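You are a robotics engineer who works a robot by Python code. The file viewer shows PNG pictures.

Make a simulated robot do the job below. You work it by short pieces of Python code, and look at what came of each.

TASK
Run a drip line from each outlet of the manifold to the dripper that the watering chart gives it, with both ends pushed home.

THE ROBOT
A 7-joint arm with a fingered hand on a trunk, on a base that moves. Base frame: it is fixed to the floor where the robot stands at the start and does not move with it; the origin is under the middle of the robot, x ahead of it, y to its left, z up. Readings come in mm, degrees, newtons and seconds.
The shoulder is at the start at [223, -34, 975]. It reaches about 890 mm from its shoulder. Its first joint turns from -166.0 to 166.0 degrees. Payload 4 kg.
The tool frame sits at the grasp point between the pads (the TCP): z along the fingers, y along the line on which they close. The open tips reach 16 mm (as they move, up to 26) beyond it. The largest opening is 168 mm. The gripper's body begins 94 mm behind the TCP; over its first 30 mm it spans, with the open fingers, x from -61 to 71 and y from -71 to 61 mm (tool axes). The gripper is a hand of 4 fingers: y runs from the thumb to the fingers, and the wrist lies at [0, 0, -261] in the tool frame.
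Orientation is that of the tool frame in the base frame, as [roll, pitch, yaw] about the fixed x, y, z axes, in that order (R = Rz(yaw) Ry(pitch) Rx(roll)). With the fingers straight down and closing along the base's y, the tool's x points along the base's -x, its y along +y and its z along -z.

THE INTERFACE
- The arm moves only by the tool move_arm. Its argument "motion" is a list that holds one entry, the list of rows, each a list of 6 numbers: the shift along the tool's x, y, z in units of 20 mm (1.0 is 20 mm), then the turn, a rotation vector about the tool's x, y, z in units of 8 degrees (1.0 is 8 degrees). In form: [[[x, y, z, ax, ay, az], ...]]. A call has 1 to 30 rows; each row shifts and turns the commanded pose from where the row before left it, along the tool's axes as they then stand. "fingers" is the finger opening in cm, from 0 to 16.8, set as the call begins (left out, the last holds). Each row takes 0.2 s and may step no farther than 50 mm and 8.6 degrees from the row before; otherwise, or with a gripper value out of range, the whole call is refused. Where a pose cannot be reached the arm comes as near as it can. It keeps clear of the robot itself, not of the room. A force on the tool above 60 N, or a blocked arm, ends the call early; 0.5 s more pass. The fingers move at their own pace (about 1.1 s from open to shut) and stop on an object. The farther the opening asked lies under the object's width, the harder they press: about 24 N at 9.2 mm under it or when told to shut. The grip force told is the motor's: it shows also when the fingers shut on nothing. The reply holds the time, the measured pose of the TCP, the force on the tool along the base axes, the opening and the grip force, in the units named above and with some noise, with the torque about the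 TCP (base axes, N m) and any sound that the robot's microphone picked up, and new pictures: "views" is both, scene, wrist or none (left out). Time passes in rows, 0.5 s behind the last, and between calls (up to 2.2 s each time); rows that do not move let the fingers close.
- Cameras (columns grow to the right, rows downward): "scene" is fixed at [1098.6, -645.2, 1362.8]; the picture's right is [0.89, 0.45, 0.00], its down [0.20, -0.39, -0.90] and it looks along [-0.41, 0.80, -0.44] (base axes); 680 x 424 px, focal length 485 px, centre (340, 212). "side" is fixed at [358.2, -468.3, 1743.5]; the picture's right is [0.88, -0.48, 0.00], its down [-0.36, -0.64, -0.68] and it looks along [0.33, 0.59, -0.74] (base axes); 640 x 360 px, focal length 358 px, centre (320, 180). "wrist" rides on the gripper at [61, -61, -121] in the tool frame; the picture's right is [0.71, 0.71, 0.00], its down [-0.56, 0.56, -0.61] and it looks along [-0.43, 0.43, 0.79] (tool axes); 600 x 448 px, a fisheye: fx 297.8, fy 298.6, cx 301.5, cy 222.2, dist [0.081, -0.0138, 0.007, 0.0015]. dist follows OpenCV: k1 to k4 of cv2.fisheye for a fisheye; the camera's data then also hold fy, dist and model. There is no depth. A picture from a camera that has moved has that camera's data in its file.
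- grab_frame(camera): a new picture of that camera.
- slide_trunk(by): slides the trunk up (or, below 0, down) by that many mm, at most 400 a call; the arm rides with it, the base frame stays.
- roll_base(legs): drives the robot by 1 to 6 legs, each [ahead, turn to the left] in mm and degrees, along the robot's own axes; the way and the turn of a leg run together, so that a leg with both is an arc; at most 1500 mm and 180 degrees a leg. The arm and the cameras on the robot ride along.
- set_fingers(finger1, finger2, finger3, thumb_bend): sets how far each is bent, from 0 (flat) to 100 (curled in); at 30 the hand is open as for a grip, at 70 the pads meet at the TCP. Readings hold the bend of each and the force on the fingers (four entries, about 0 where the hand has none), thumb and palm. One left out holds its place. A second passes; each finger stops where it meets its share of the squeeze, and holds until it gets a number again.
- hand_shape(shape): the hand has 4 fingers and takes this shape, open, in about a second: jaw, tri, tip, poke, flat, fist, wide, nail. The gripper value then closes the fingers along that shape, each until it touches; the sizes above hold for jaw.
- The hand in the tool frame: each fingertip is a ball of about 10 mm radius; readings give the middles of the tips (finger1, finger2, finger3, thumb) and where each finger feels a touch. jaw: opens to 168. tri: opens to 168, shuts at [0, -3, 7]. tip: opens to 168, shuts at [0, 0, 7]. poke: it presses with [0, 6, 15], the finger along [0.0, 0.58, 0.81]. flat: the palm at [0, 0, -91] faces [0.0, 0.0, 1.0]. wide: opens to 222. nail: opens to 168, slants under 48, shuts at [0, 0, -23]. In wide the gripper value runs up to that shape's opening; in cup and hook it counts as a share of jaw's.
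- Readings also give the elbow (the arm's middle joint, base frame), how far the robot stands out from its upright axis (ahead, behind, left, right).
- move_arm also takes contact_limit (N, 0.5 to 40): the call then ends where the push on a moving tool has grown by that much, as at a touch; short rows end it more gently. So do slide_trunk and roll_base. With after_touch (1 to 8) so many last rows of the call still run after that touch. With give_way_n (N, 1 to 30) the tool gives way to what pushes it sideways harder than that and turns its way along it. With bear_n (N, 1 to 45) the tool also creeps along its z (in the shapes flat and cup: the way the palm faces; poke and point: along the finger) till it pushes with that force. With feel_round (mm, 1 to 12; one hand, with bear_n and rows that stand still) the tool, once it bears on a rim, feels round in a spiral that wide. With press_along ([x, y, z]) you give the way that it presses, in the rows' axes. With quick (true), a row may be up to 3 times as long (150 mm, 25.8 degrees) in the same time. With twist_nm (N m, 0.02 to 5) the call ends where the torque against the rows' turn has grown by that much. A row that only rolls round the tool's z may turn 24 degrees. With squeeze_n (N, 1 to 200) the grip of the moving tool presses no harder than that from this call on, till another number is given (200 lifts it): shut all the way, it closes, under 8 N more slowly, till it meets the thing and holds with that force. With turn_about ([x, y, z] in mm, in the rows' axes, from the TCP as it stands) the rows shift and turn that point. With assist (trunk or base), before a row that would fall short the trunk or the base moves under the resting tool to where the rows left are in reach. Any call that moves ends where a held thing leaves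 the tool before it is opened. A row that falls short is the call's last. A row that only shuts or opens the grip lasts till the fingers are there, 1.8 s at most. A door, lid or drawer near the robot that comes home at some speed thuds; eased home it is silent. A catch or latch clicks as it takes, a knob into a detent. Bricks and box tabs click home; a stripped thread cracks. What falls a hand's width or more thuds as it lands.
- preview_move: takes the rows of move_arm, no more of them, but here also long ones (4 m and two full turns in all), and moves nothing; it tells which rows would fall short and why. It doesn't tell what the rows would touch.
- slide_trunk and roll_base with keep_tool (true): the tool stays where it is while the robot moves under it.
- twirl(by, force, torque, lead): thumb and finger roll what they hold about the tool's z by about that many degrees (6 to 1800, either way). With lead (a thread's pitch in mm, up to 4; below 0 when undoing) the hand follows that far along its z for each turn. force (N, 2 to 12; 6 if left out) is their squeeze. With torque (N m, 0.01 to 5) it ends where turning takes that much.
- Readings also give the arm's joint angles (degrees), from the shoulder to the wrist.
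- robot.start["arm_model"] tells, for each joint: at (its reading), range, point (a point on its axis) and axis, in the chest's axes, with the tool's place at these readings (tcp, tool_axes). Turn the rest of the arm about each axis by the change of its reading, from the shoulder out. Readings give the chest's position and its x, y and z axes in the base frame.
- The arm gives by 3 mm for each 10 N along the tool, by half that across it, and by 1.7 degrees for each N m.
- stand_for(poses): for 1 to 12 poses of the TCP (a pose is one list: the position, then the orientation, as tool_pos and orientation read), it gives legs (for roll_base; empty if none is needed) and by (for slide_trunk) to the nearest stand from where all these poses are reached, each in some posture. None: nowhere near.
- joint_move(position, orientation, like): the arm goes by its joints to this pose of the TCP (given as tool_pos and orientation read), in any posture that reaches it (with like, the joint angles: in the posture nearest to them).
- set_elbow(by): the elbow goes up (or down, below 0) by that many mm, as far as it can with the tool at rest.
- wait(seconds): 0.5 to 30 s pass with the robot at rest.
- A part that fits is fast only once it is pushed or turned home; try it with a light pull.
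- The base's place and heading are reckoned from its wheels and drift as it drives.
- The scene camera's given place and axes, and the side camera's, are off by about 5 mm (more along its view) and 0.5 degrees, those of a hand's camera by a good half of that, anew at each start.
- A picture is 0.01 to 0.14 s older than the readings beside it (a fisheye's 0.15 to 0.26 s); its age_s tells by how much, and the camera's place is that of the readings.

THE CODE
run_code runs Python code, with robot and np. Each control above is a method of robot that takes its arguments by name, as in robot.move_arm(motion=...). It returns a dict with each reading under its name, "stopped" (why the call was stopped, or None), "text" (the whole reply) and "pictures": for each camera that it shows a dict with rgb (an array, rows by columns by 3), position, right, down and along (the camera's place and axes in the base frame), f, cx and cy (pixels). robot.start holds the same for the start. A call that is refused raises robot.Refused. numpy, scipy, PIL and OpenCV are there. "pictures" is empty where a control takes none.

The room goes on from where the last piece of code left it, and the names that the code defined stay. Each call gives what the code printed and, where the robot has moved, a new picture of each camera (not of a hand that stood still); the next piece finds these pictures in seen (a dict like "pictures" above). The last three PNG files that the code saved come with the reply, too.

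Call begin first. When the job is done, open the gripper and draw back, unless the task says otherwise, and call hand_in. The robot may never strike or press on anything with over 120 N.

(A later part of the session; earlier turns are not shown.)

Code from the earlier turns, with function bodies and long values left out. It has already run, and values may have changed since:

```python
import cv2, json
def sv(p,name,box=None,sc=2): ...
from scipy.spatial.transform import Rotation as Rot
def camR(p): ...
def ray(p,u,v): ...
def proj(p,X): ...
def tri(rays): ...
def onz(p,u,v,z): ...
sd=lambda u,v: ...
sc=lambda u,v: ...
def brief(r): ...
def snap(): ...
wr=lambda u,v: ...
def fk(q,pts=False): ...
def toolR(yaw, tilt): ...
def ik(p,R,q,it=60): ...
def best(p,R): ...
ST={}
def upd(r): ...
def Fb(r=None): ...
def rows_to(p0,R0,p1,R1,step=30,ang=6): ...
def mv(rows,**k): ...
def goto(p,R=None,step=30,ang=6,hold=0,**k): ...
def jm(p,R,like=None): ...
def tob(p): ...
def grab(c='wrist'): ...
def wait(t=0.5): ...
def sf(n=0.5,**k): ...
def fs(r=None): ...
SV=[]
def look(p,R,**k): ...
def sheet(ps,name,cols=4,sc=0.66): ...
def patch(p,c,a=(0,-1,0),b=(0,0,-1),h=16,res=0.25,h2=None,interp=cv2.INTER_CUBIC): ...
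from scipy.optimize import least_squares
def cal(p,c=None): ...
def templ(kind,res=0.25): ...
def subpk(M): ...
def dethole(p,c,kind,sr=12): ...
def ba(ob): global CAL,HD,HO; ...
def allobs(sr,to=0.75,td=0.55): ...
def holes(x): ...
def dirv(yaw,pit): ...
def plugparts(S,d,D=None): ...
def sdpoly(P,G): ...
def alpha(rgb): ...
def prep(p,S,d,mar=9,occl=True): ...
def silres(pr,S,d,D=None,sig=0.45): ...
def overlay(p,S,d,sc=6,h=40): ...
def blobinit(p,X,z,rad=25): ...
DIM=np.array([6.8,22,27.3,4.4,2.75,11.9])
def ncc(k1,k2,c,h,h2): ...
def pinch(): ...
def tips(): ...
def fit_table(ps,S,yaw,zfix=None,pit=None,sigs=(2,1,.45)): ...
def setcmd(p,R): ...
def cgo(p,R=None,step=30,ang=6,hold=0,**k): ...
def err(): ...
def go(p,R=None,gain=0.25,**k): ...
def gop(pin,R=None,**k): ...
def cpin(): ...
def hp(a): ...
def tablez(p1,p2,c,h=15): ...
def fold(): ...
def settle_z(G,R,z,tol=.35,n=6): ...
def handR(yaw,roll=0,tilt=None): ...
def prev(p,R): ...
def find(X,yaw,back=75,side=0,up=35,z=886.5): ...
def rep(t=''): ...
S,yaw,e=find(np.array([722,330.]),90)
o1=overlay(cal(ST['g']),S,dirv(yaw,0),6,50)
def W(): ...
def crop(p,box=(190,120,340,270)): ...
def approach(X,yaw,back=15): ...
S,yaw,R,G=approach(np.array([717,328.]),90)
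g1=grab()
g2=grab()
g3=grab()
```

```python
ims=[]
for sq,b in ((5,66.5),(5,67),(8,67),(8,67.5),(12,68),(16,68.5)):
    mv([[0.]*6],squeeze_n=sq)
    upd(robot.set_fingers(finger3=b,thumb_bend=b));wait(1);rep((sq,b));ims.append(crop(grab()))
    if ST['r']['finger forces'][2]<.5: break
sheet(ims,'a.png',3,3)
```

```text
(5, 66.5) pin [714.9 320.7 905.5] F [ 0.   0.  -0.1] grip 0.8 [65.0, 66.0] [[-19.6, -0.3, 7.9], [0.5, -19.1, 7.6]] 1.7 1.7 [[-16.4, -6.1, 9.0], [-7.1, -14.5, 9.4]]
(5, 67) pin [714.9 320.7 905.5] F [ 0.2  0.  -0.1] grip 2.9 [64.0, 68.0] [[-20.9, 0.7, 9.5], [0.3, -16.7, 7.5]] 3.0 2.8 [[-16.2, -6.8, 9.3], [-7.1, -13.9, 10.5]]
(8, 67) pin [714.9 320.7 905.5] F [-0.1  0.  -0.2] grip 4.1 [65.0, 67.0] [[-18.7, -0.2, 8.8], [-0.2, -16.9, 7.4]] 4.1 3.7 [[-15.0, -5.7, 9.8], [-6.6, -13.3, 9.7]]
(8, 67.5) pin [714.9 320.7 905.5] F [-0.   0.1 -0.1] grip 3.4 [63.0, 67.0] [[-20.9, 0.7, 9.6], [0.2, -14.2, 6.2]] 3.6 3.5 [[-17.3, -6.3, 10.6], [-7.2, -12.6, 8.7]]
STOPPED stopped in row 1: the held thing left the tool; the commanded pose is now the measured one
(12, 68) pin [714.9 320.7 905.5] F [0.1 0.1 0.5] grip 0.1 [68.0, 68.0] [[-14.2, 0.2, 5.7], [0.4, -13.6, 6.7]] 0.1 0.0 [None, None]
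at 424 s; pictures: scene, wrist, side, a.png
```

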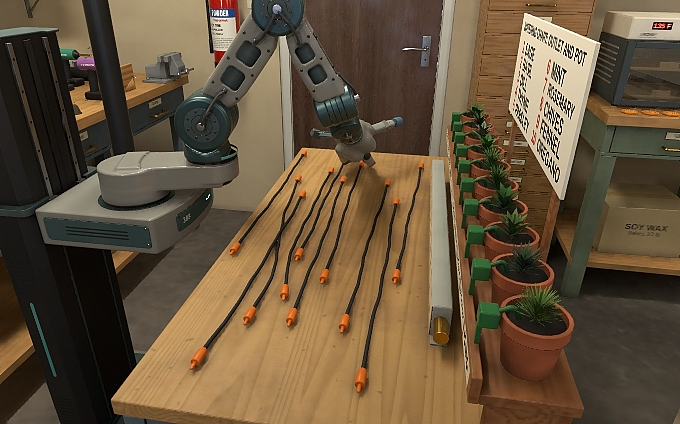

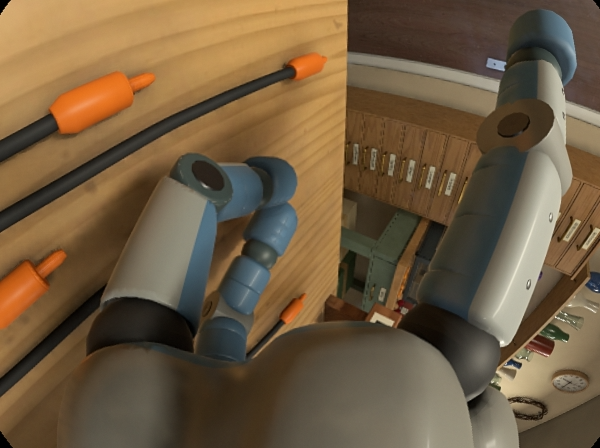

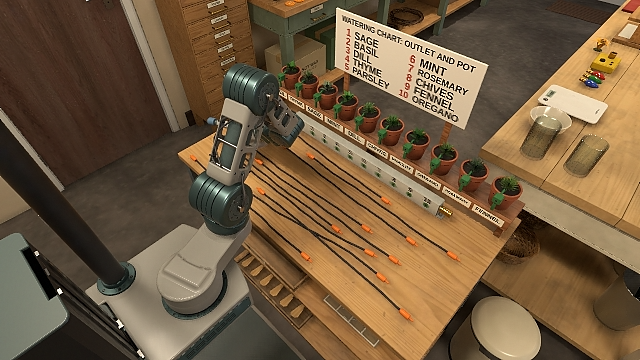

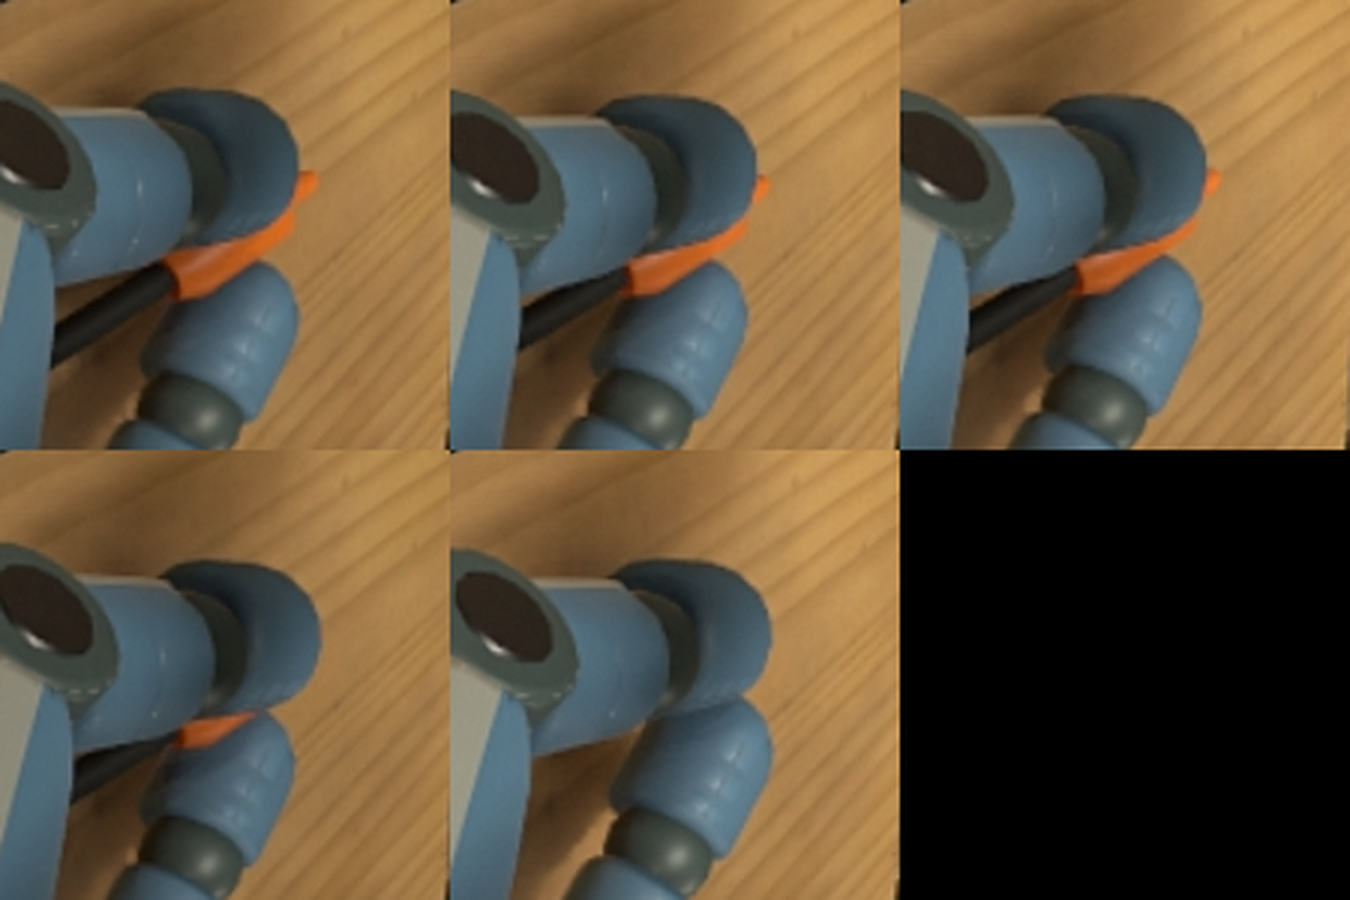

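```python
go(ST['cp']+[0,0,25],squeeze_n=6);sf(1,finger3=65.5,thumb_bend=65.5);fs()
def wedge():
    r=ST['r'];tc=r.get('touch')or[None]*4
    if tc[2] is None or tc[3] is None: return None
    a,b=np.array(tc[2]),np.array(tc[3]);t=tips()[2:];l=t[1]-t[0];l/=np.linalg.norm(l)
    n=np.cross(l,FW);n*=np.sign(n@UPT)/np.linalg.norm(n)
    return round(float(((a+b)/2-t.mean(0))@n),1),round(float(np.linalg.norm(t[1]-t[0])),1)
FW=handR(0).T@np.array([1.,0,0]);UPT=handR(0).T@np.array([0,0,1.])
def rep(t=''):
    r=ST['r'];print(t,'pin',pinch(),'F',Fb(),r['bend'][2:],'ff',r['finger forces'][2],r['finger forces'][4],'tipz',W()[:,2],'wedge',wedge())
S,yaw,R,G=approach(np.array([714,334.]),87,back=19)
o1=overlay(cal(ST['g']),S,dirv(yaw,0),5,50)
ims=[]
for z in (894,891,889,887,885,883):
    gop([G[0],G[1],z],R,gain=0,hold=2);rep(z)
    if Fb()[2]>7: break
ims.append(crop(grab()))
upd(robot.set_fingers(finger3=66.5,thumb_bend=66.5));rep(66.5)
gop([G[0],G[1],905],gain=0,step=4);rep('up');ims.append(crop(grab()))
wait(3);rep('later');ims.append(crop(grab()))
sheet([o1]+[cv2.resize(i,(500,500),interpolation=cv2.INTER_CUBIC) for i in ims],'a.png',4,.75)
```

```text
[0.0, 0.0, 65.0, 66.0] [[125.9, 0.8, -15.0], [-0.7, 125.8, -14.8], [-20.0, -0.1, 6.0], [-0.5, -20.1, 7.4]] [0.0, 0.0, 0.1, 0.0, 0.0, 0.1] 114.8
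plug [714.3 339.3 886.5] 87.4 0.22
894 pin [715.1 320.7 894.8] F [ 0.2  0.2 -0.4] [65.0, 66.0] ff 0.0 0.1 tipz [897.7 896.6] wedge None
891 pin [714.2 319.6 890.5] F [-0.2 -0.1 -0.2] [65.0, 66.0] ff 0.2 0.1 tipz [893.6 892.3] wedge None
889 pin [712.6 318.2 889.3] F [0.4 0.4 1.8] [65.0, 64.0] ff 1.7 0.1 tipz [891.5 891.1] wedge None
887 pin [714.4 317.9 889.3] F [1.3 0.7 3.1] [65.0, 65.0] ff 3.5 2.1 tipz [892.8 891.3] wedge (-2.6, 28.2)
STOPPED stopped in row 3: the held thing left the tool; the commanded pose is now the measured one
885 pin [714.4 318.1 889.7] F [ 1.7 -0.2  6.8] [65.0, 66.0] ff 1.5 3.4 tipz [892.1 891.7] wedge (-5.3, 27.9)
off [ 1.1 -1.7  4.7  0.3 -0.2  0.1] [-16.3, 6.3, 33.9, 128.2, -53.0, -0.5, -22.8]
883 pin [714.6 318.7 887.7] F [ 0.7  0.6 10.8] [66.0, 65.0] ff 8.2 8.2 tipz [891.2 891.3] wedge (-5.6, 27.7)
66.5 pin [714.6 318.2 887.8] F [ 0.  -0.9 11. ] [66.0, 66.0] ff 9.4 10.1 tipz [891.3 891.2] wedge (-5.3, 25.4)
up pin [713.9 319.9 905.3] F [ 0.3 -0.6  1.2] [65.0, 66.0] ff 1.7 1.8 tipz [907.5 907.8] wedge (-2.4, 28.3)
later pin [714.  319.9 905.1] F [-0.1  0.1 -0.1] [65.0, 66.0] ff 1.8 1.8 tipz [907.3 907.6] wedge (-2.1, 28.3)
at 441 s; pictures: scene, wrist, side, a.png
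```

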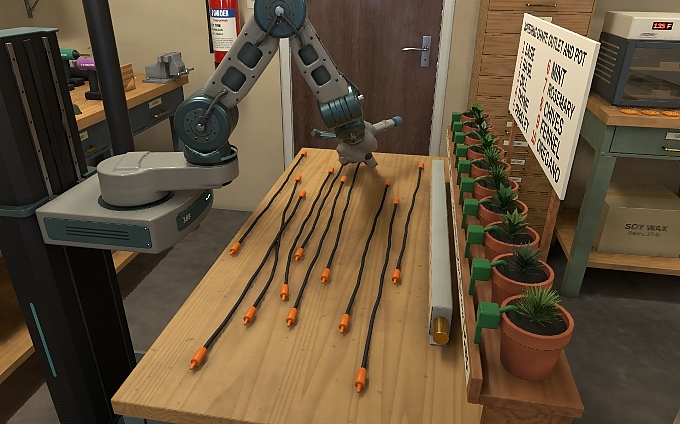

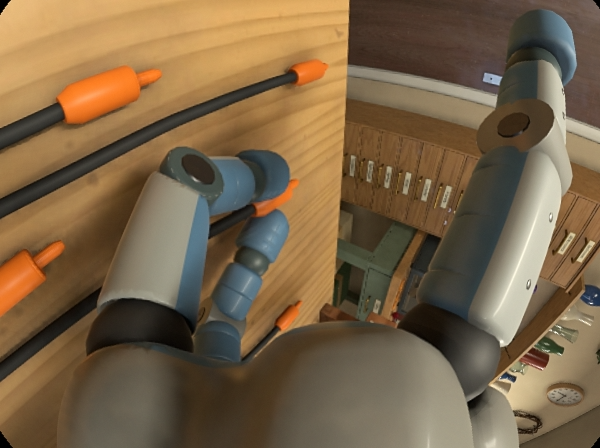

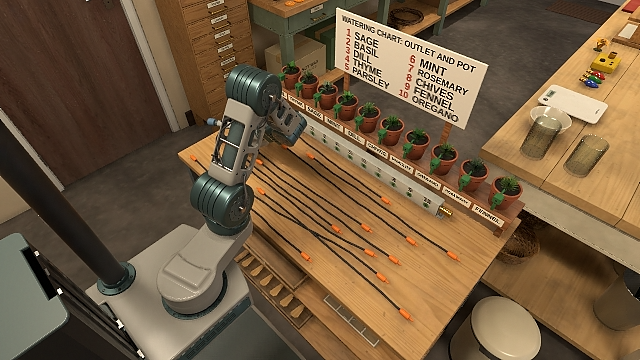

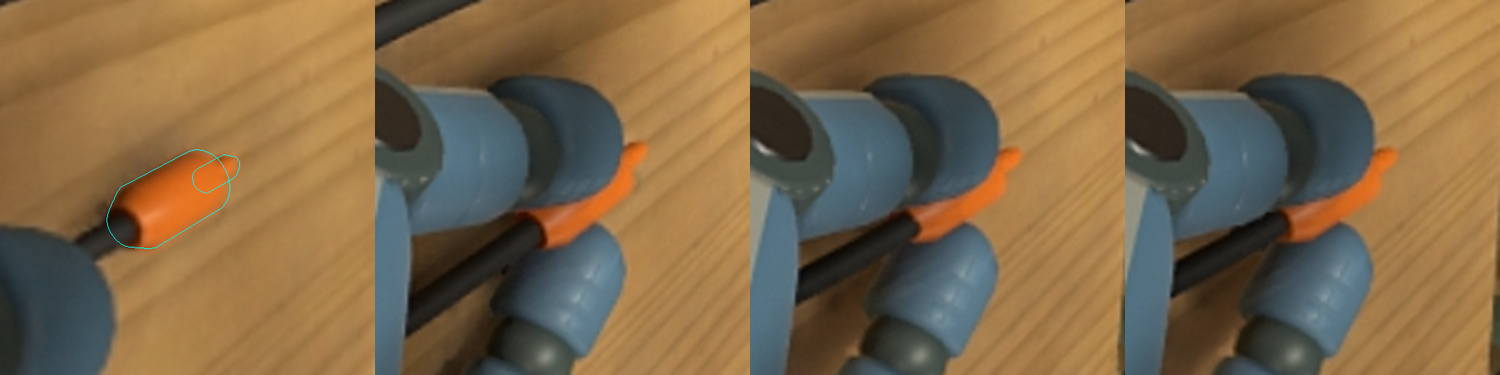

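```python
ims=[];scs=[]
for p_,y in (([714,305,945],87),([714,290,990],87),([740,250,990],55),([770,220,990],25),([790,200,990],0)):
    r=gop(p_,handR(y),step=10,ang=3);wait(.5);rep(y);ims.append(crop(grab()));print(r['joint angles'])
    if r['stopped']: break
sheet(ims,'a.png',5,2)
```

```text
87 pin [714.  304.8 945. ] F [-0.3  0.1 -0.2] [65.0, 66.0] ff 1.6 1.8 tipz [947.2 947.5] wedge (-1.6, 28.3)
[-14.6, 6.7, 21.6, 129.9, -54.1, 7.5, -15.3]
STOPPED stopped in row 5: the held thing left the tool; the commanded pose is now the measured one
87 pin [713.  295.8 972.9] F [-0.  -0.   0.1] [66.0, 66.0] ff 0.1 0.1 tipz [976.3 976.7] wedge None
[-13.5, 7.0, 15.5, 130.2, -55.3, 11.5, -11.1]
at 445 s; pictures: scene, wrist, side, a.png
```

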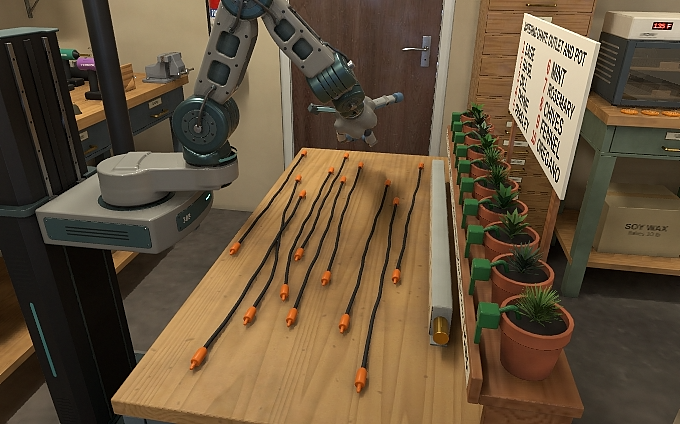

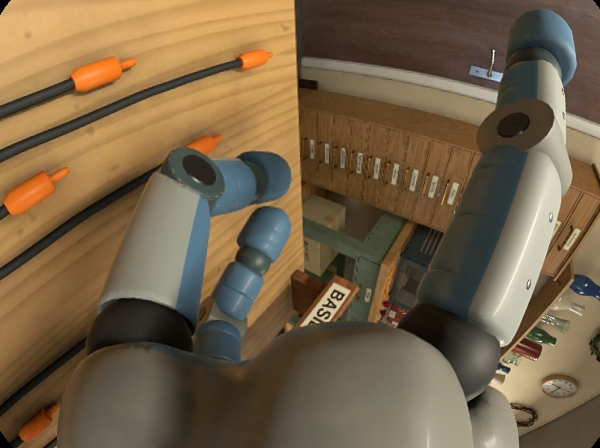

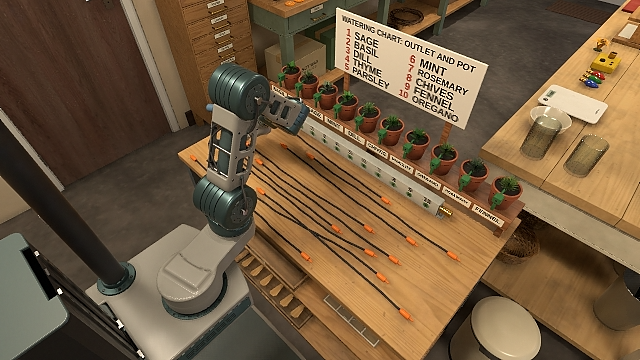

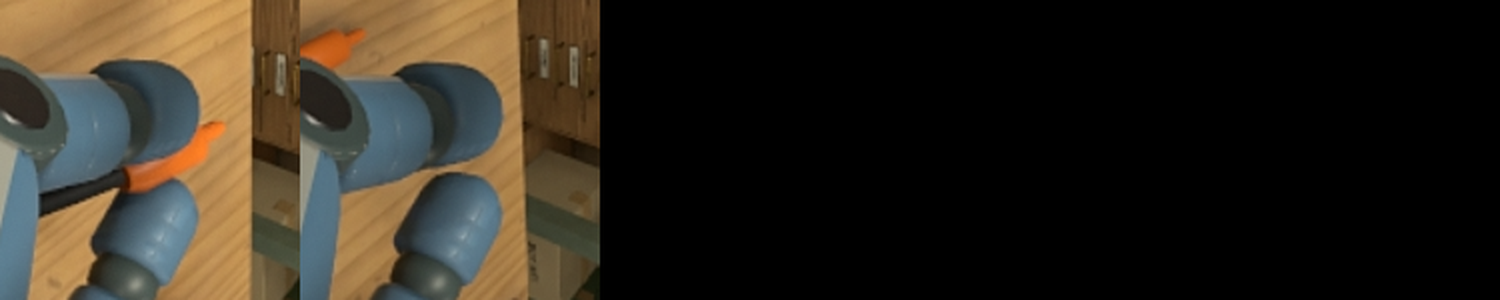

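```python
g=cal(grab());print('left edge',onz(g,296,20,880),onz(g,298,100,880),onz(g,300,180,880))
mv([[0.]*6],squeeze_n=200)
TILT=30;PZ=np.array([0,0,7.])
def handR(yaw,roll=0,tilt=None):
    return Rot.from_rotvec(np.radians(roll)*dirv(yaw,0)).as_matrix()@toolR(yaw,TILT if tilt is None else tilt)
gop([720,300,980],handR(90))
def fold():
    sf(1.5,finger1=0,finger2=45,thumb_bend=45)
    for i in range(10):
        sf(1,finger3=100)
        if ST['r']['bend'][2]>=99: break
    for i in range(10):
        sf(1,finger1=92)
        if ST['r']['bend'][0]>=86: break
    sf(1.5,finger2=62,thumb_bend=62);fs()
fold()
def W(): return (ST['p']+tips()[1::2]@ST['R'].T)
def rep(t=''):
    r=ST['r'];tc=r.get('touch')or[None]*4
    print(t,'F',Fb(),r['bend'][1::2],'ff',r['finger forces'][1],r['finger forces'][4],'tips',r['fingertips'][1::2],'z',W()[:,2],'touch',tc[1::2])
def find(X,yaw,back=25,side=25,up=50,z=886.3):
    R=handR(yaw);d=dirv(yaw,0);l=np.array([-d[1],d[0],0])
    gop(np.r_[X[:2],z]-back*d+side*l+[0,0,up],R);wait(.5);g=grab()
    b=blobinit(cal(g),np.r_[X[:2],z]-12*d,z,35)
    x,e=fit_table([g],b[1]+11*d,yaw,zfix=z,sigs=(3,1.5,.45));ST['g']=g
    return x[:3],x[3],e
S,yaw,e=find(np.array([716,325.]),88);print(S,yaw,e)
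S,yaw,e=find(S,yaw);print(S,yaw,e)
sf(1,finger2=52);sf(1.5,thumb_bend=80);fs()
sv(overlay(cal(ST['g']),S,dirv(yaw,0),4,50),'a.png',None,1)
```

```text
left edge [636.4 459.3 880. ] [717.4 457.3 880. ] [816.4 454.8 880. ]
[88.0, 62.0, 100.0, 61.0] [[-17.3, 0.0, -27.1], [0.1, 27.0, 6.4], [23.0, -0.6, -54.9], [0.0, -27.2, 6.3]] [0.0, 0.0, 0.0, 0.1, 0.1, 0.0] 30.8
[711.7 332.4 886.3] 90.40527263139164 0.08158071994428985
[712.9 332.6 886.3] 90.17826775885706 0.07392226848661494
[88.0, 52.0, 100.0, 79.0] [[-17.3, 0.0, -27.1], [0.3, 47.3, 7.2], [23.6, 0.6, -56.8], [0.4, 4.7, -1.9]] [0.1, 0.1, 0.0, 0.0, 0.1, 0.0] 15.6
at 469 s; pictures: scene, wrist, side, a.png
```

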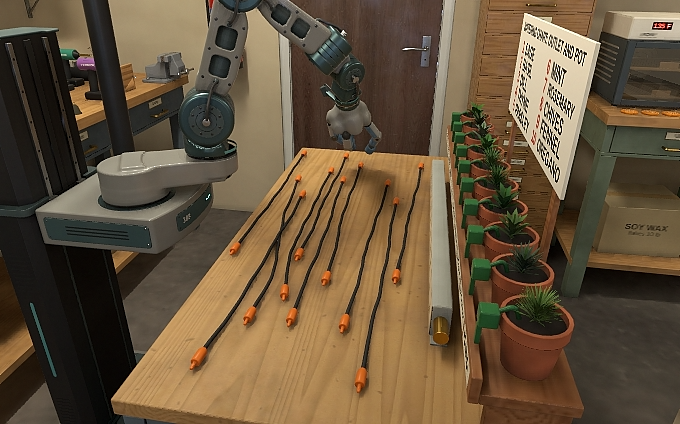

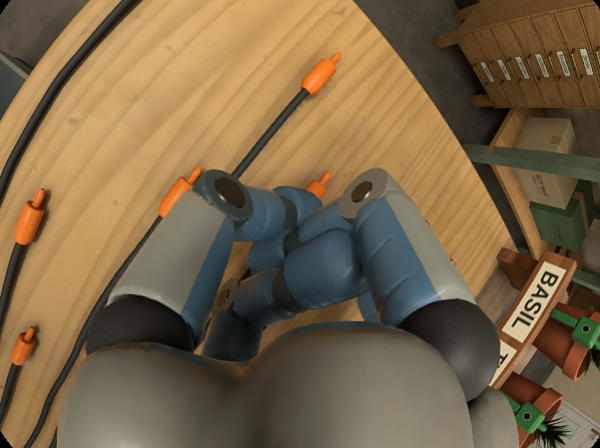

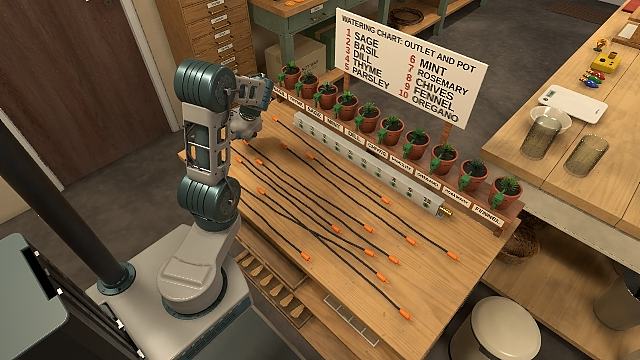

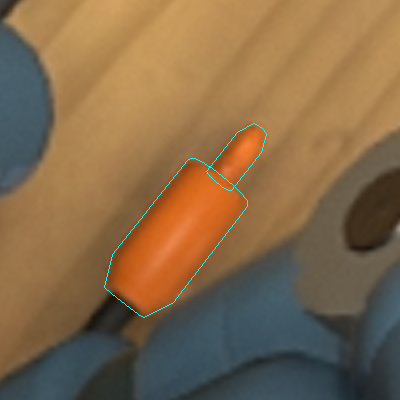

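```python
PZ=np.array([0,20.5,2.5]);R=handR(yaw,-13);G=S-16*dirv(yaw,0)
gop([G[0],G[1],915],R);gop([G[0],G[1],896],R);rep('above')
gop([G[0],G[1],886],R,step=2,contact_limit=2,gain=0);wait(.5);rep('down')
mv([[0.]*6],squeeze_n=10)
ims=[crop(grab(),(250,130,400,280))]
for b in (57,59,61,63):
    upd(robot.set_fingers(finger2=b));rep(b)
ims.append(crop(grab(),(250,130,400,280)))
go(ST['cp']+[0,0,12],gain=0,step=4);rep('up');ims.append(crop(grab(),(250,130,400,280)))
wait(2);rep('later');ims.append(crop(grab(),(250,130,400,280)))
sheet(ims,'a.png',4,2.4)
```

```text
above F [ 0.2  0.  -0.6] [52.0, 79.0] ff 0.0 0.0 tips [[0.3, 47.3, 7.2], [0.4, 4.7, -1.9]] z [898.2 896.3] touch [None, None]
STOPPED stopped in row 4: the force on the tool changed by as much as was asked; the commanded pose now lies on the row's line, as far along as the tool got
down F [ 0.2 -0.1 -0. ] [52.0, 80.0] ff 0.0 0.8 tips [[0.3, 47.3, 7.2], [-0.2, 5.1, -2.6]] z [893.8 892.3] touch [None, [-5.9, 6.5, 7.8]]
57 F [ 0.1 -0.1  0.6] [56.0, 79.0] ff 1.3 0.4 tips [[-0.3, 38.4, 7.3], [0.0, 4.9, -1.6]] z [892. 892.] touch [[-6.1, 40.8, 18.6], [-5.9, 7.1, 8.0]]
59 F [ 1.  -0.4  2.9] [59.0, 79.0] ff 3.8 0.3 tips [[-0.4, 32.8, 6.8], [-0.6, 5.4, -2.0]] z [891.5 892.5] touch [[-5.6, 33.7, 16.9], None]
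61 F [ 1.3 -0.7  4.8] [59.0, 81.0] ff 6.5 1.1 tips [[-0.2, 32.1, 8.1], [0.6, 6.2, -4.3]] z [891.6 896.3] touch [[-5.0, 31.0, 16.7], [-1.4, 12.6, -0.6]]
63 F [ 0.7 -1.5  6.6] [59.0, 84.0] ff 7.2 0.0 tips [[-0.2, 31.4, 9.1], [0.0, 5.6, -3.8]] z [891.5 896.2] touch [[-5.6, 32.0, 20.1], None]
up F [ 1.  -0.2 -0.6] [60.0, 80.0] ff 0.1 0.0 tips [[-0.2, 30.0, 9.4], [-0.4, 5.0, -3.6]] z [899.5 904.7] touch [None, None]
later F [-0.  -0.1 -0.1] [60.0, 80.0] ff 0.0 0.0 tips [[-0.2, 30.0, 9.4], [-0.4, 5.0, -3.6]] z [899.1 904.3] touch [None, None]
at 481 s; pictures: scene, wrist, side, a.png
```

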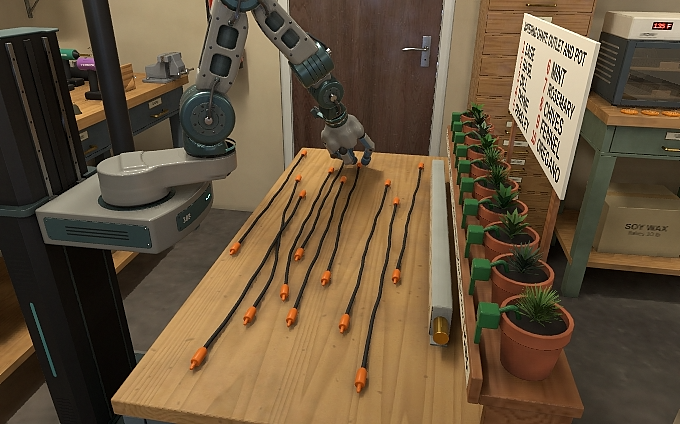

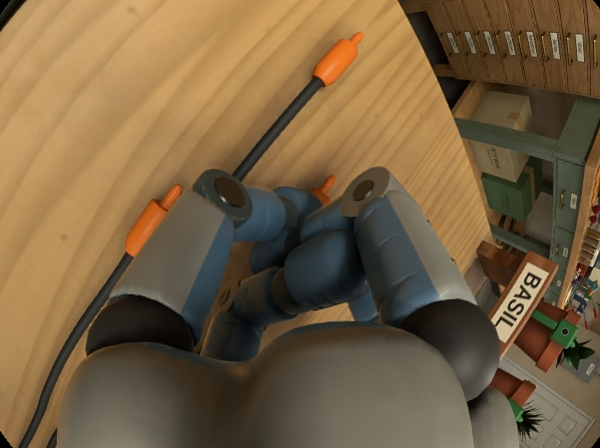

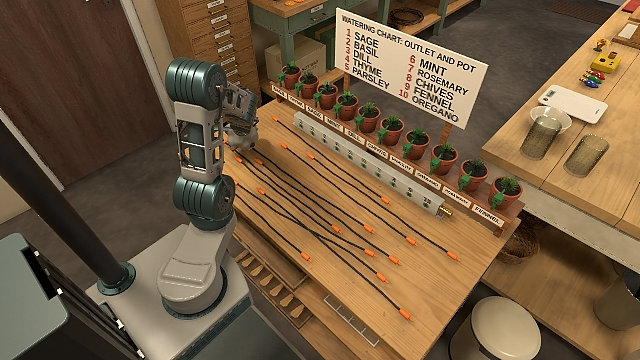

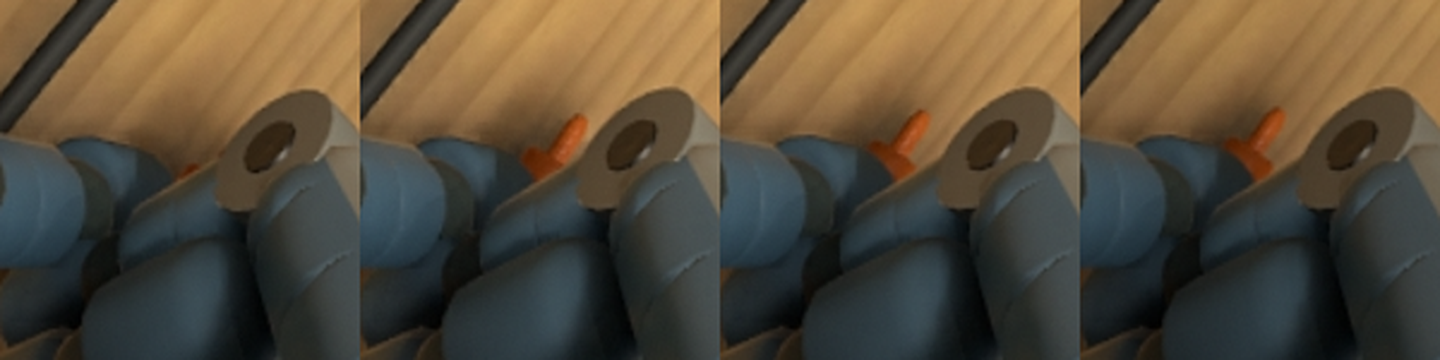

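```python
go(ST['cp']+[0,0,70],squeeze_n=200)
NAMES=['finger1','finger2','finger3','thumb_bend']
def until(i,b,lo=None,n=10):
    for k in range(n):
        sf(.7,**{NAMES[i]:b})
        c=ST['r']['bend'][i]
        if (c>=lo) if lo else abs(c-b)<2: break
def unfold():
    sf(1.5,finger2=45,thumb_bend=45);until(0,25);until(2,25)
unfold()
until(0,100,99);until(1,90,86);until(2,77,75);until(3,56);fs()
g=grab();sv(g,'a.png',(150,80,450,330),2.5)
```

```text
[100.0, 87.0, 76.0, 56.0] [[-23.5, -0.8, -55.3], [0.5, -16.2, -25.3], [1.7, -0.3, -2.8], [0.0, -39.2, 6.9]] [0.1, 0.0, 0.0, 0.0, 0.0, 0.0] 61.4
at 511 s; pictures: scene, wrist, side, a.png
```

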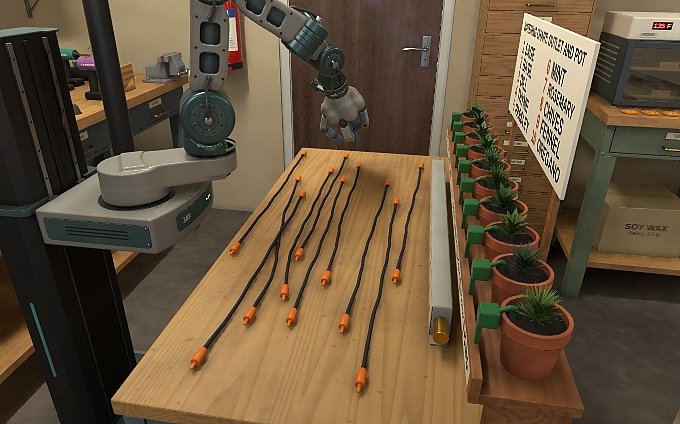

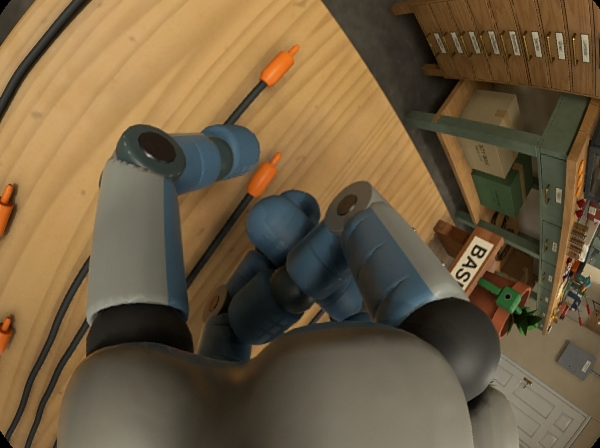

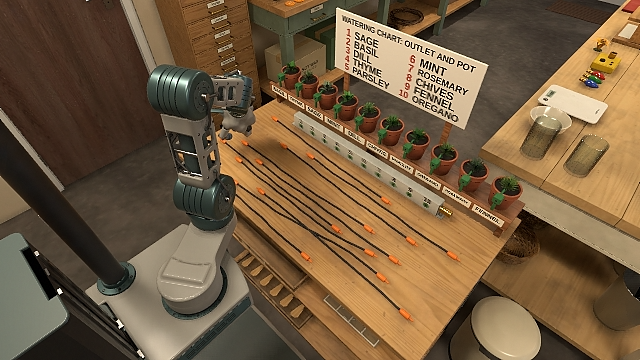

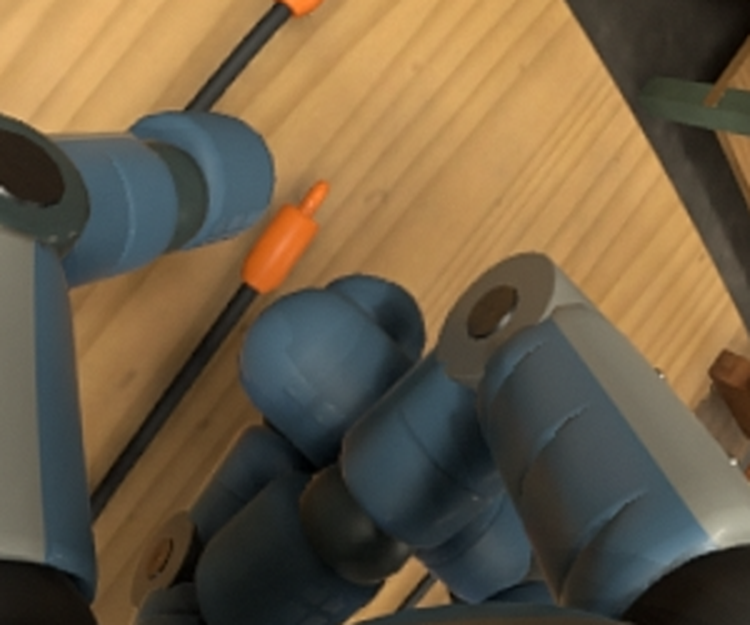

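```python
def W(): return (ST['p']+tips()[2:]@ST['R'].T)
def rep(t=''):
    r=ST['r'];tc=r.get('touch')or[None]*4
    print(t,'F',Fb(),r['bend'][2:],'ff',r['finger forces'][2],r['finger forces'][4],'tips',r['fingertips'][2:],'z',W()[:,2],'touch',tc[2:])
g=grab();b=blobinit(cal(g),S-12*dirv(yaw,0),886.3,30);x,e=fit_table([g],b[1]+11*dirv(yaw,0),yaw,zfix=886.3,sigs=(3,1.5,.45));print(x,e);S,yaw=x[:3],x[3]
PZ=np.array([0.5,-17,2.5]);R=handR(yaw,20);G=S-16*dirv(yaw,0)
gop([G[0],G[1],915],R);gop([G[0],G[1],895],R);rep('above')
gop([G[0],G[1],884],R,step=2,contact_limit=2,gain=0);wait(.5);rep('down')
mv([[0.]*6],squeeze_n=10)
BX=(210,100,360,250)
ims=[crop(grab(),BX)]
for b in (59,60.5,62,63.5):
    upd(robot.set_fingers(thumb_bend=b));rep(b)
ims.append(crop(grab(),BX))
go(ST['cp']+[0,0,12],gain=0,step=4);rep('up');ims.append(crop(grab(),BX))
wait(2);rep('later');ims.append(crop(grab(),BX))
sheet(ims,'a.png',4,2.4)
```

```text
[707.5 332.2 886.3  93.7   0. ] 0.07378156765004519
above F [ 0.6 -0.3  0.3] [76.0, 57.0] ff 0.1 0.0 tips [[1.7, -0.3, -2.8], [0.0, -39.2, 6.9]] z [892.  896.7] touch [None, None]
STOPPED stopped in row 5: the force on the tool changed by as much as was asked; the commanded pose now lies on the row's line, as far along as the tool got
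down F [ 0.2 -0.3  0.4] [77.0, 57.0] ff 0.9 0.1 tips [[3.1, 0.2, -4.7], [0.0, -39.2, 6.9]] z [890.3 893. ] touch [[-3.5, 5.4, -0.2], None]
59 F [ 0.  -0.3  0.4] [77.0, 59.0] ff 1.0 0.0 tips [[3.9, -0.2, -3.8], [-0.2, -32.8, 6.6]] z [889.9 890.8] touch [[-2.8, 4.9, -0.1], None]
60.5 F [-0.5  0.   1.6] [76.0, 61.0] ff 0.1 2.2 tips [[2.7, 0.1, -3.7], [-1.1, -30.0, 7.6]] z [889.8 889.3] touch [None, [-4.6, -29.3, 17.3]]
62 F [-1.2 -0.4  4.6] [77.0, 61.0] ff 0.9 3.4 tips [[4.3, 1.1, -3.6], [-0.2, -29.0, 5.6]] z [891.  891.8] touch [[-0.2, -7.2, -4.7], [-4.6, -27.4, 14.1]]
63.5 F [-1.3 -1.3  7.7] [77.0, 64.0] ff 3.4 11.8 tips [[3.7, 0.7, -2.7], [-0.9, -25.5, 7.9]] z [891.7 890.1] touch [[1.5, -6.2, 4.3], [-4.3, -25.7, 16.3]]
up F [ 0.8 -0.  -1.2] [77.0, 64.0] ff 4.6 4.5 tips [[3.0, 0.2, -3.7], [-0.9, -25.5, 7.9]] z [904.4 901.8] touch [[1.7, -6.6, 4.2], [0.5, -18.3, 7.0]]
later F [-0.1 -0.  -0.4] [77.0, 64.0] ff 4.9 4.8 tips [[3.7, 0.2, -3.6], [-0.9, -25.5, 7.9]] z [904.4 901.6] touch [[0.1, -6.0, 3.7], [0.2, -18.6, 6.8]]
at 524 s; pictures: scene, wrist, side, a.png
```

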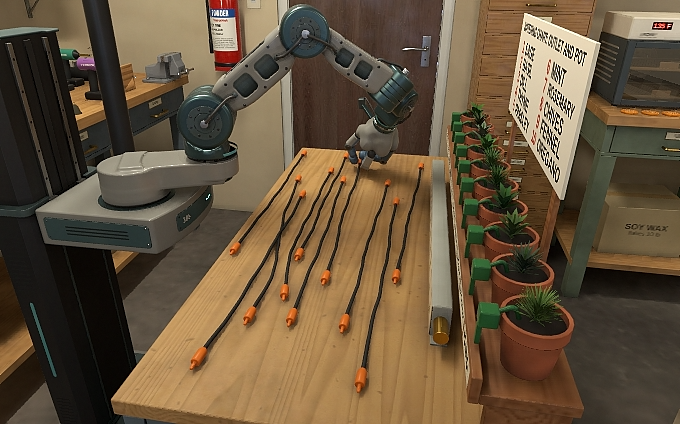

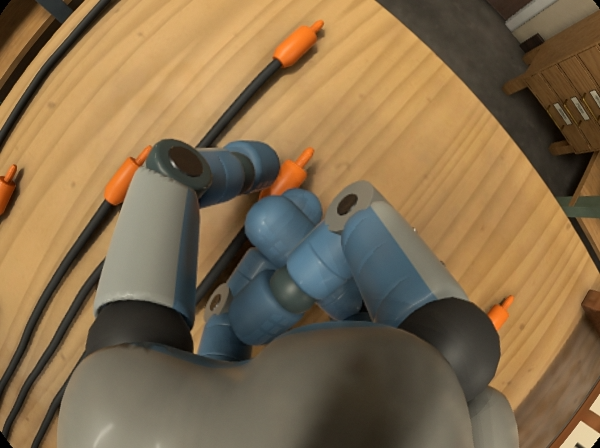

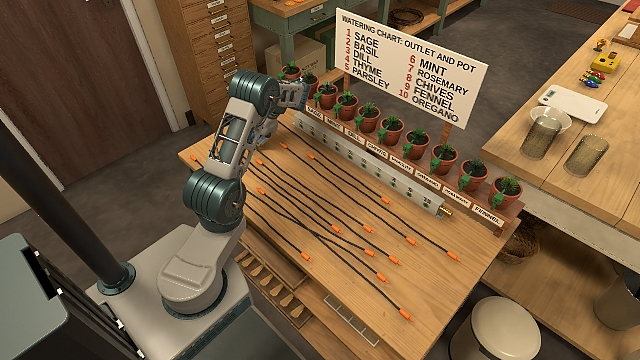

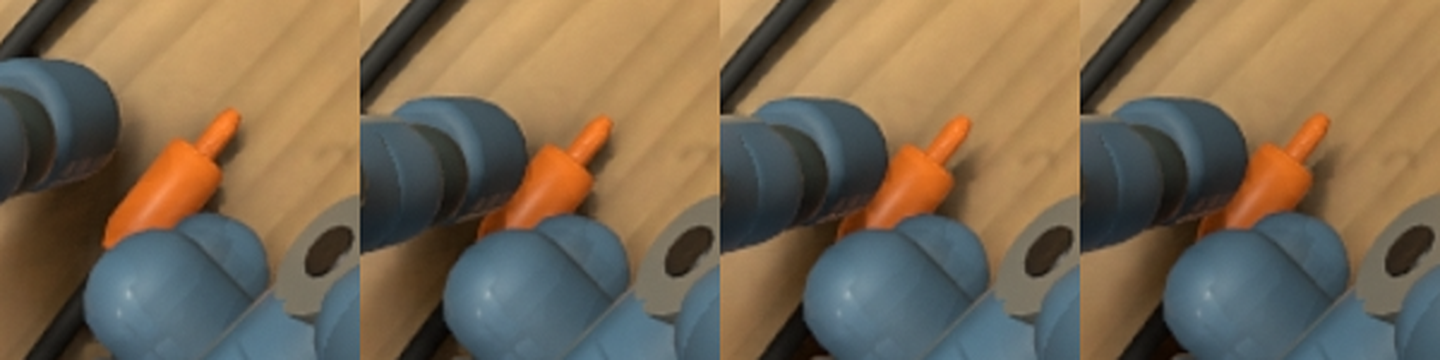

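```python
ims=[]
for sq,b in ((14,64.5),(18,65.5),(24,66.5),(200,67.5),(200,69)):
    mv([[0.]*6],squeeze_n=sq)
    upd(robot.set_fingers(thumb_bend=b));wait(2);rep((sq,b));ims.append(crop(grab(),BX))
    if ST['r']['finger forces'][4]<.5 or ST['r']['finger forces'][4]>13: break
sheet(ims,'a.png',5,2)
```

```text
(14, 64.5) F [-0.1  0.  -0.1] [77.0, 64.0] ff 11.8 11.7 tips [[4.4, -0.4, -4.2], [-0.5, -24.9, 8.5]] z [905.2 900.9] touch [[-0.7, -6.1, 3.7], [0.1, -17.6, 6.7]]
(18, 65.5) F [ 0.1 -0.2  0. ] [77.0, 65.0] ff 16.7 16.4 tips [[4.7, -0.5, -4.1], [0.7, -24.0, 9.1]] z [905.3 900.7] touch [[1.1, -4.8, 4.1], [0.6, -17.6, 8.3]]
at 532 s; pictures: scene, wrist, side, a.png
```

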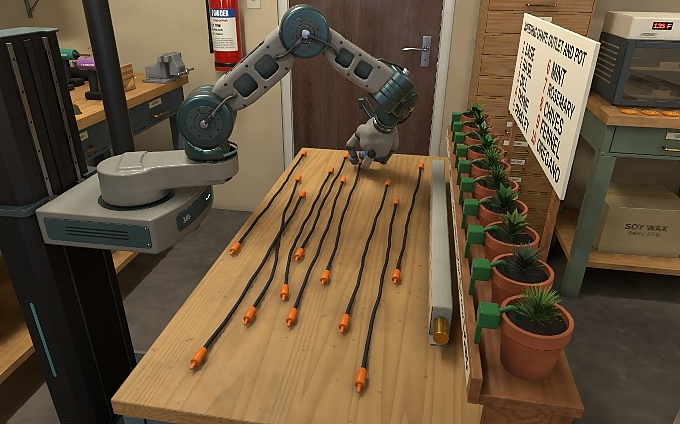

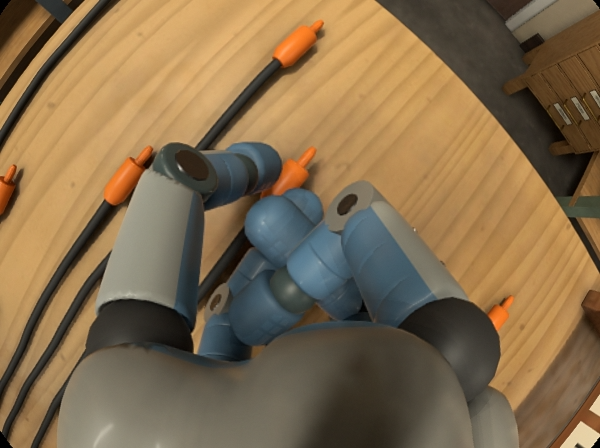

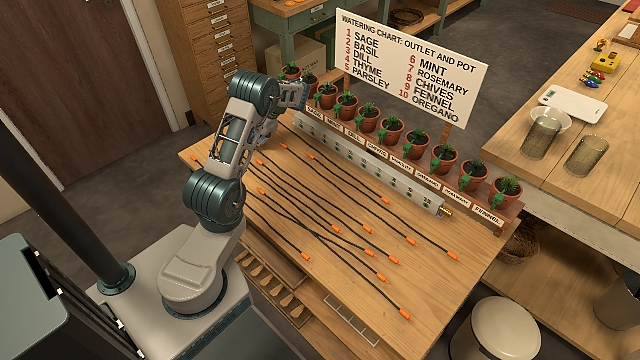

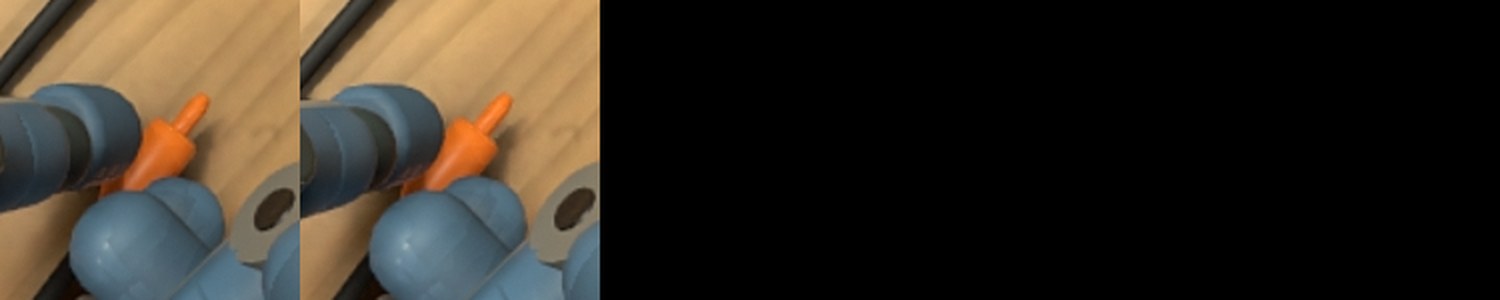

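```python
ROLL=20
GF=handR(0,ROLL).T          # columns: forward,left,up of the grasp, in tool axes
def toolcam(g):
    q=cal(g);R=g['tR']
    for k in('right','down','along'): q[k]=R.T@q[k]
    q['position']=R.T@(q['position']-g['tp']);return q
_c=[toolcam(q) for q in SV];TC={k:np.mean([c[k] for c in _c],0) for k in('position','right','down','along')}
def tcam(g): return {**g,**TC}
def touchmid(n=3):
    o=[]
    for i in range(n):
        r=wait(.5);tc=r.get('touch')
        if tc and tc[2] and tc[3]: o.append((np.array(tc[2])+np.array(tc[3]))/2)
    return np.mean(o,0) if o else None
def hpose(x):
    d=GF@dirv(x[3],x[4]);return GF@x[:3]+x[5]*d,d
def fit_hand(g,M,x0=None,w=3.):
    # x: pinch point on the axis (fwd,left,up), yaw, pitch, distance pinch->shoulder
    c=tcam(g);m=GF.T@M;x=np.r_[m,0,0,16.] if x0 is None else x0.copy();x[0]=m[0]
    for sig in(1.5,.45,.45):
        pr=prep(c,*hpose(x),8 if sig>1 else 5)
        def f(y):
            z=np.r_[x[0],y];return np.r_[silres(pr,*hpose(z),None,sig),(z[1]-m[1])*.3,(z[2]-m[2])*w,z[4]*.02]
        o=least_squares(f,x[1:],loss='soft_l1',f_scale=.3);x[1:]=o.x
    return x,np.sqrt(np.mean(o.fun**2))
M=touchmid(4);g=grab();x0,e=fit_hand(g,M);print(M,x0,e);ims=[overlay(tcam(g),*hpose(x0),5,30)]
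wait(10);rep('10s');g=grab();x,e=fit_hand(g,M,x0);print(x,e)
def nose(x): S_,d=hpose(x);return GF.T@(S_+DIM[5]*d)
def npx(x): S_,d=hpose(x);return proj(tcam(g),S_+DIM[5]*d)
print(nose(x0),npx(x0),nose(x),npx(x))
for p_,y in (([708,305,945],90),([708,290,990],90),([740,250,990],55),([770,220,990],25),([790,200,990],0)):
    r=gop(p_,handR(y,ROLL),step=10,ang=3);wait(.5);g=grab();x,e=fit_hand(g,M,x0);print(y,x,round(e,2),nose(x),npx(x),r['finger forces'][4],Fb(),r['joint angles'])
    ims.append(overlay(tcam(g),*hpose(x),5,30))
    if r['stopped']: break
sheet(ims,'a.png',6,.85)
```

```text
[  1.  -11.3   6.1] [ 3.9 12.2 -0.7  1.4 -2.8 14.8] 0.21548336726791306
10s F [ 0.  -0.2 -0.2] [77.0, 65.0] ff 16.6 16.4 tips [[4.7, -0.5, -4.1], [0.7, -24.0, 9.1]] z [905.3 900.7] touch [[0.8, -5.2, 3.8], [1.0, -19.0, 8.2]]
[ 3.9 12.2 -0.7  1.5 -2.7 14.7] 0.22077466810899488
[30.5 12.9 -2. ] [312.7 148.5] [30.5 12.9 -1.9] [312.7 148.5]
90 [ 3.9 12.4 -0.8  1.2 -2.3 14.6] 0.23 [30.4 13.  -1.9] [312.5 148.6] 16.3 [-0.2 -0.  -0.2] [-22.6, 9.5, 35.9, 91.7, -56.9, 48.3, 64.8]
90 [ 3.9 12.3 -0.8  1.3 -2.  14.6] 0.23 [30.3 12.9 -1.7] [312.6 148.6] 16.2 [0.4 0.2 0.1] [-20.7, 9.5, 32.2, 88.2, -65.4, 52.7, 73.8]
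55 [ 3.9 12.4 -0.8  0.9 -0.9 14.7] 0.27 [30.5 12.8 -1.2] [313.  148.4] 16.3 [ 0.   0.1 -0.2] [-21.5, 18.0, 12.5, 116.3, -45.0, 35.5, 76.8]
25 [ 3.9  9.7 -0.6  7.8  3.7 14.9] 0.3 [30.4 13.4  1.1] [312.6 146.9] 16.2 [-0.   0.1  0.3] [-27.3, 24.7, 0.2, 130.1, -29.7, 22.8, 92.3]
0 [ 3.9 12.4 -0.7  0.5  1.5 15. ] 0.3 [30.8 12.6 -0. ] [313.9 147.7] 15.9 [ 0.  -0.2 -0.2] [-37.0, 29.0, -4.2, 133.8, -13.0, 16.3, 111.8]
at 557 s; pictures: scene, wrist, side, a.png
```

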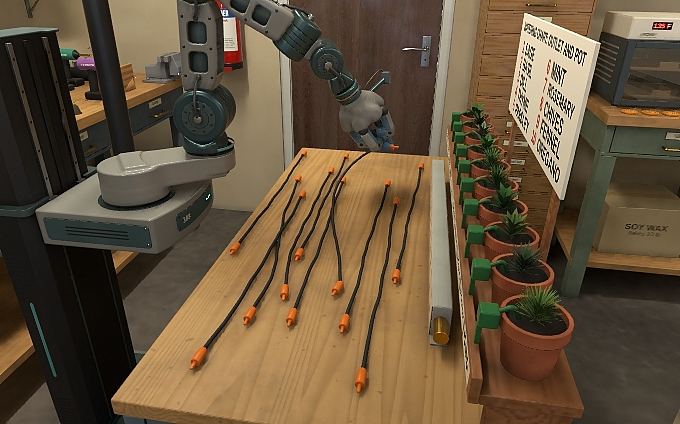

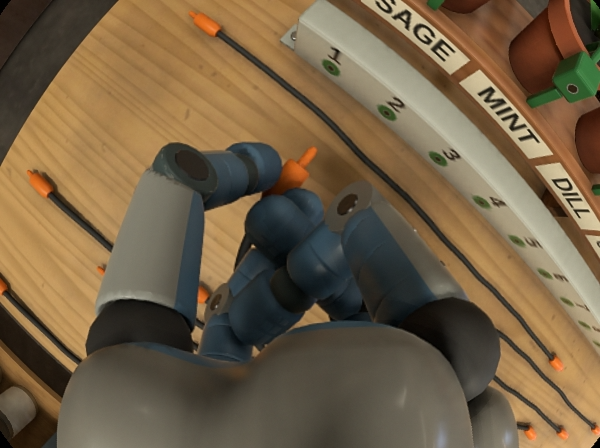

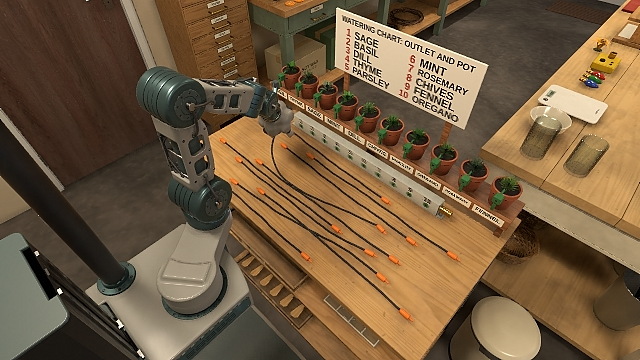

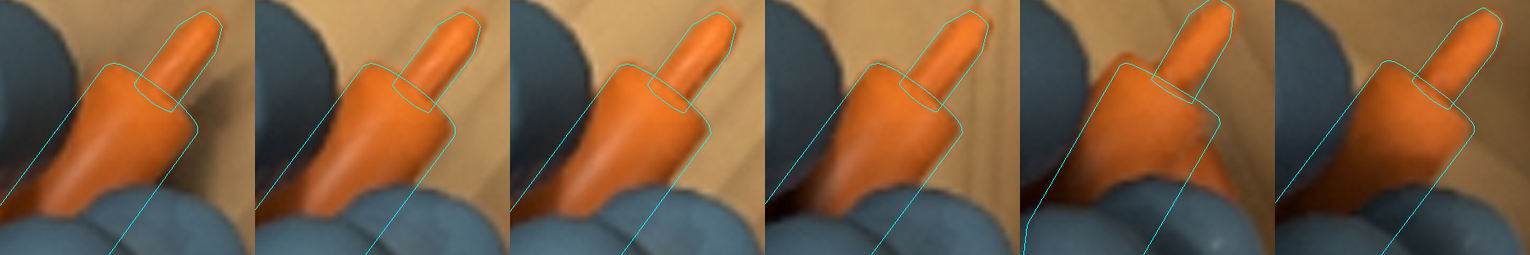

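```python
def putdown(G,yaw):
    R=handR(yaw,ROLL)
    gop([G[0],G[1],903],R,step=10,ang=3);gop([G[0],G[1],883],R,step=2,contact_limit=2,gain=0)
    go(ST['cp']+[0,0,1],gain=0);upd(robot.set_fingers(thumb_bend=57));wait(.5)
    go(ST['cp']+[0,0,50],step=10)
PZ=np.array([1,-13,5.])
for p_,y in (([760,235,990],30),([725,280,980],65),([708,340,950],90),([708,370,920],90)):
    gop(p_,handR(y,ROLL),step=12,ang=4)
putdown([708,372],90);fs()
# calibrate the two fixed cameras on the plugs and drippers
import pickle
gop([700,330,1080],handR(40,ROLL))
Cs=grab('scene');Ss=grab('side')
def topview(p,z=883,res=1.):
    return patch(p,[720,-42,z],a=(0,-1,0),b=(-1,0,0),h=540,h2=240,res=res)
sv(np.vstack([topview(Ss),topview(Cs)]),'a.png',None,1)
```

```text
STOPPED stopped in row 8: the force on the tool changed by as much as was asked; the commanded pose now lies on the row's line, as far along as the tool got
[100.0, 88.0, 77.0, 56.0] [[-23.5, -0.8, -55.3], [-0.3, -17.0, -26.5], [2.2, 0.2, -3.0], [-0.3, -39.6, 6.4]] [0.0, 0.0, 0.0, 0.0, 0.1, 0.0] 61.4
at 573 s; pictures: scene, wrist, side, a.png
```

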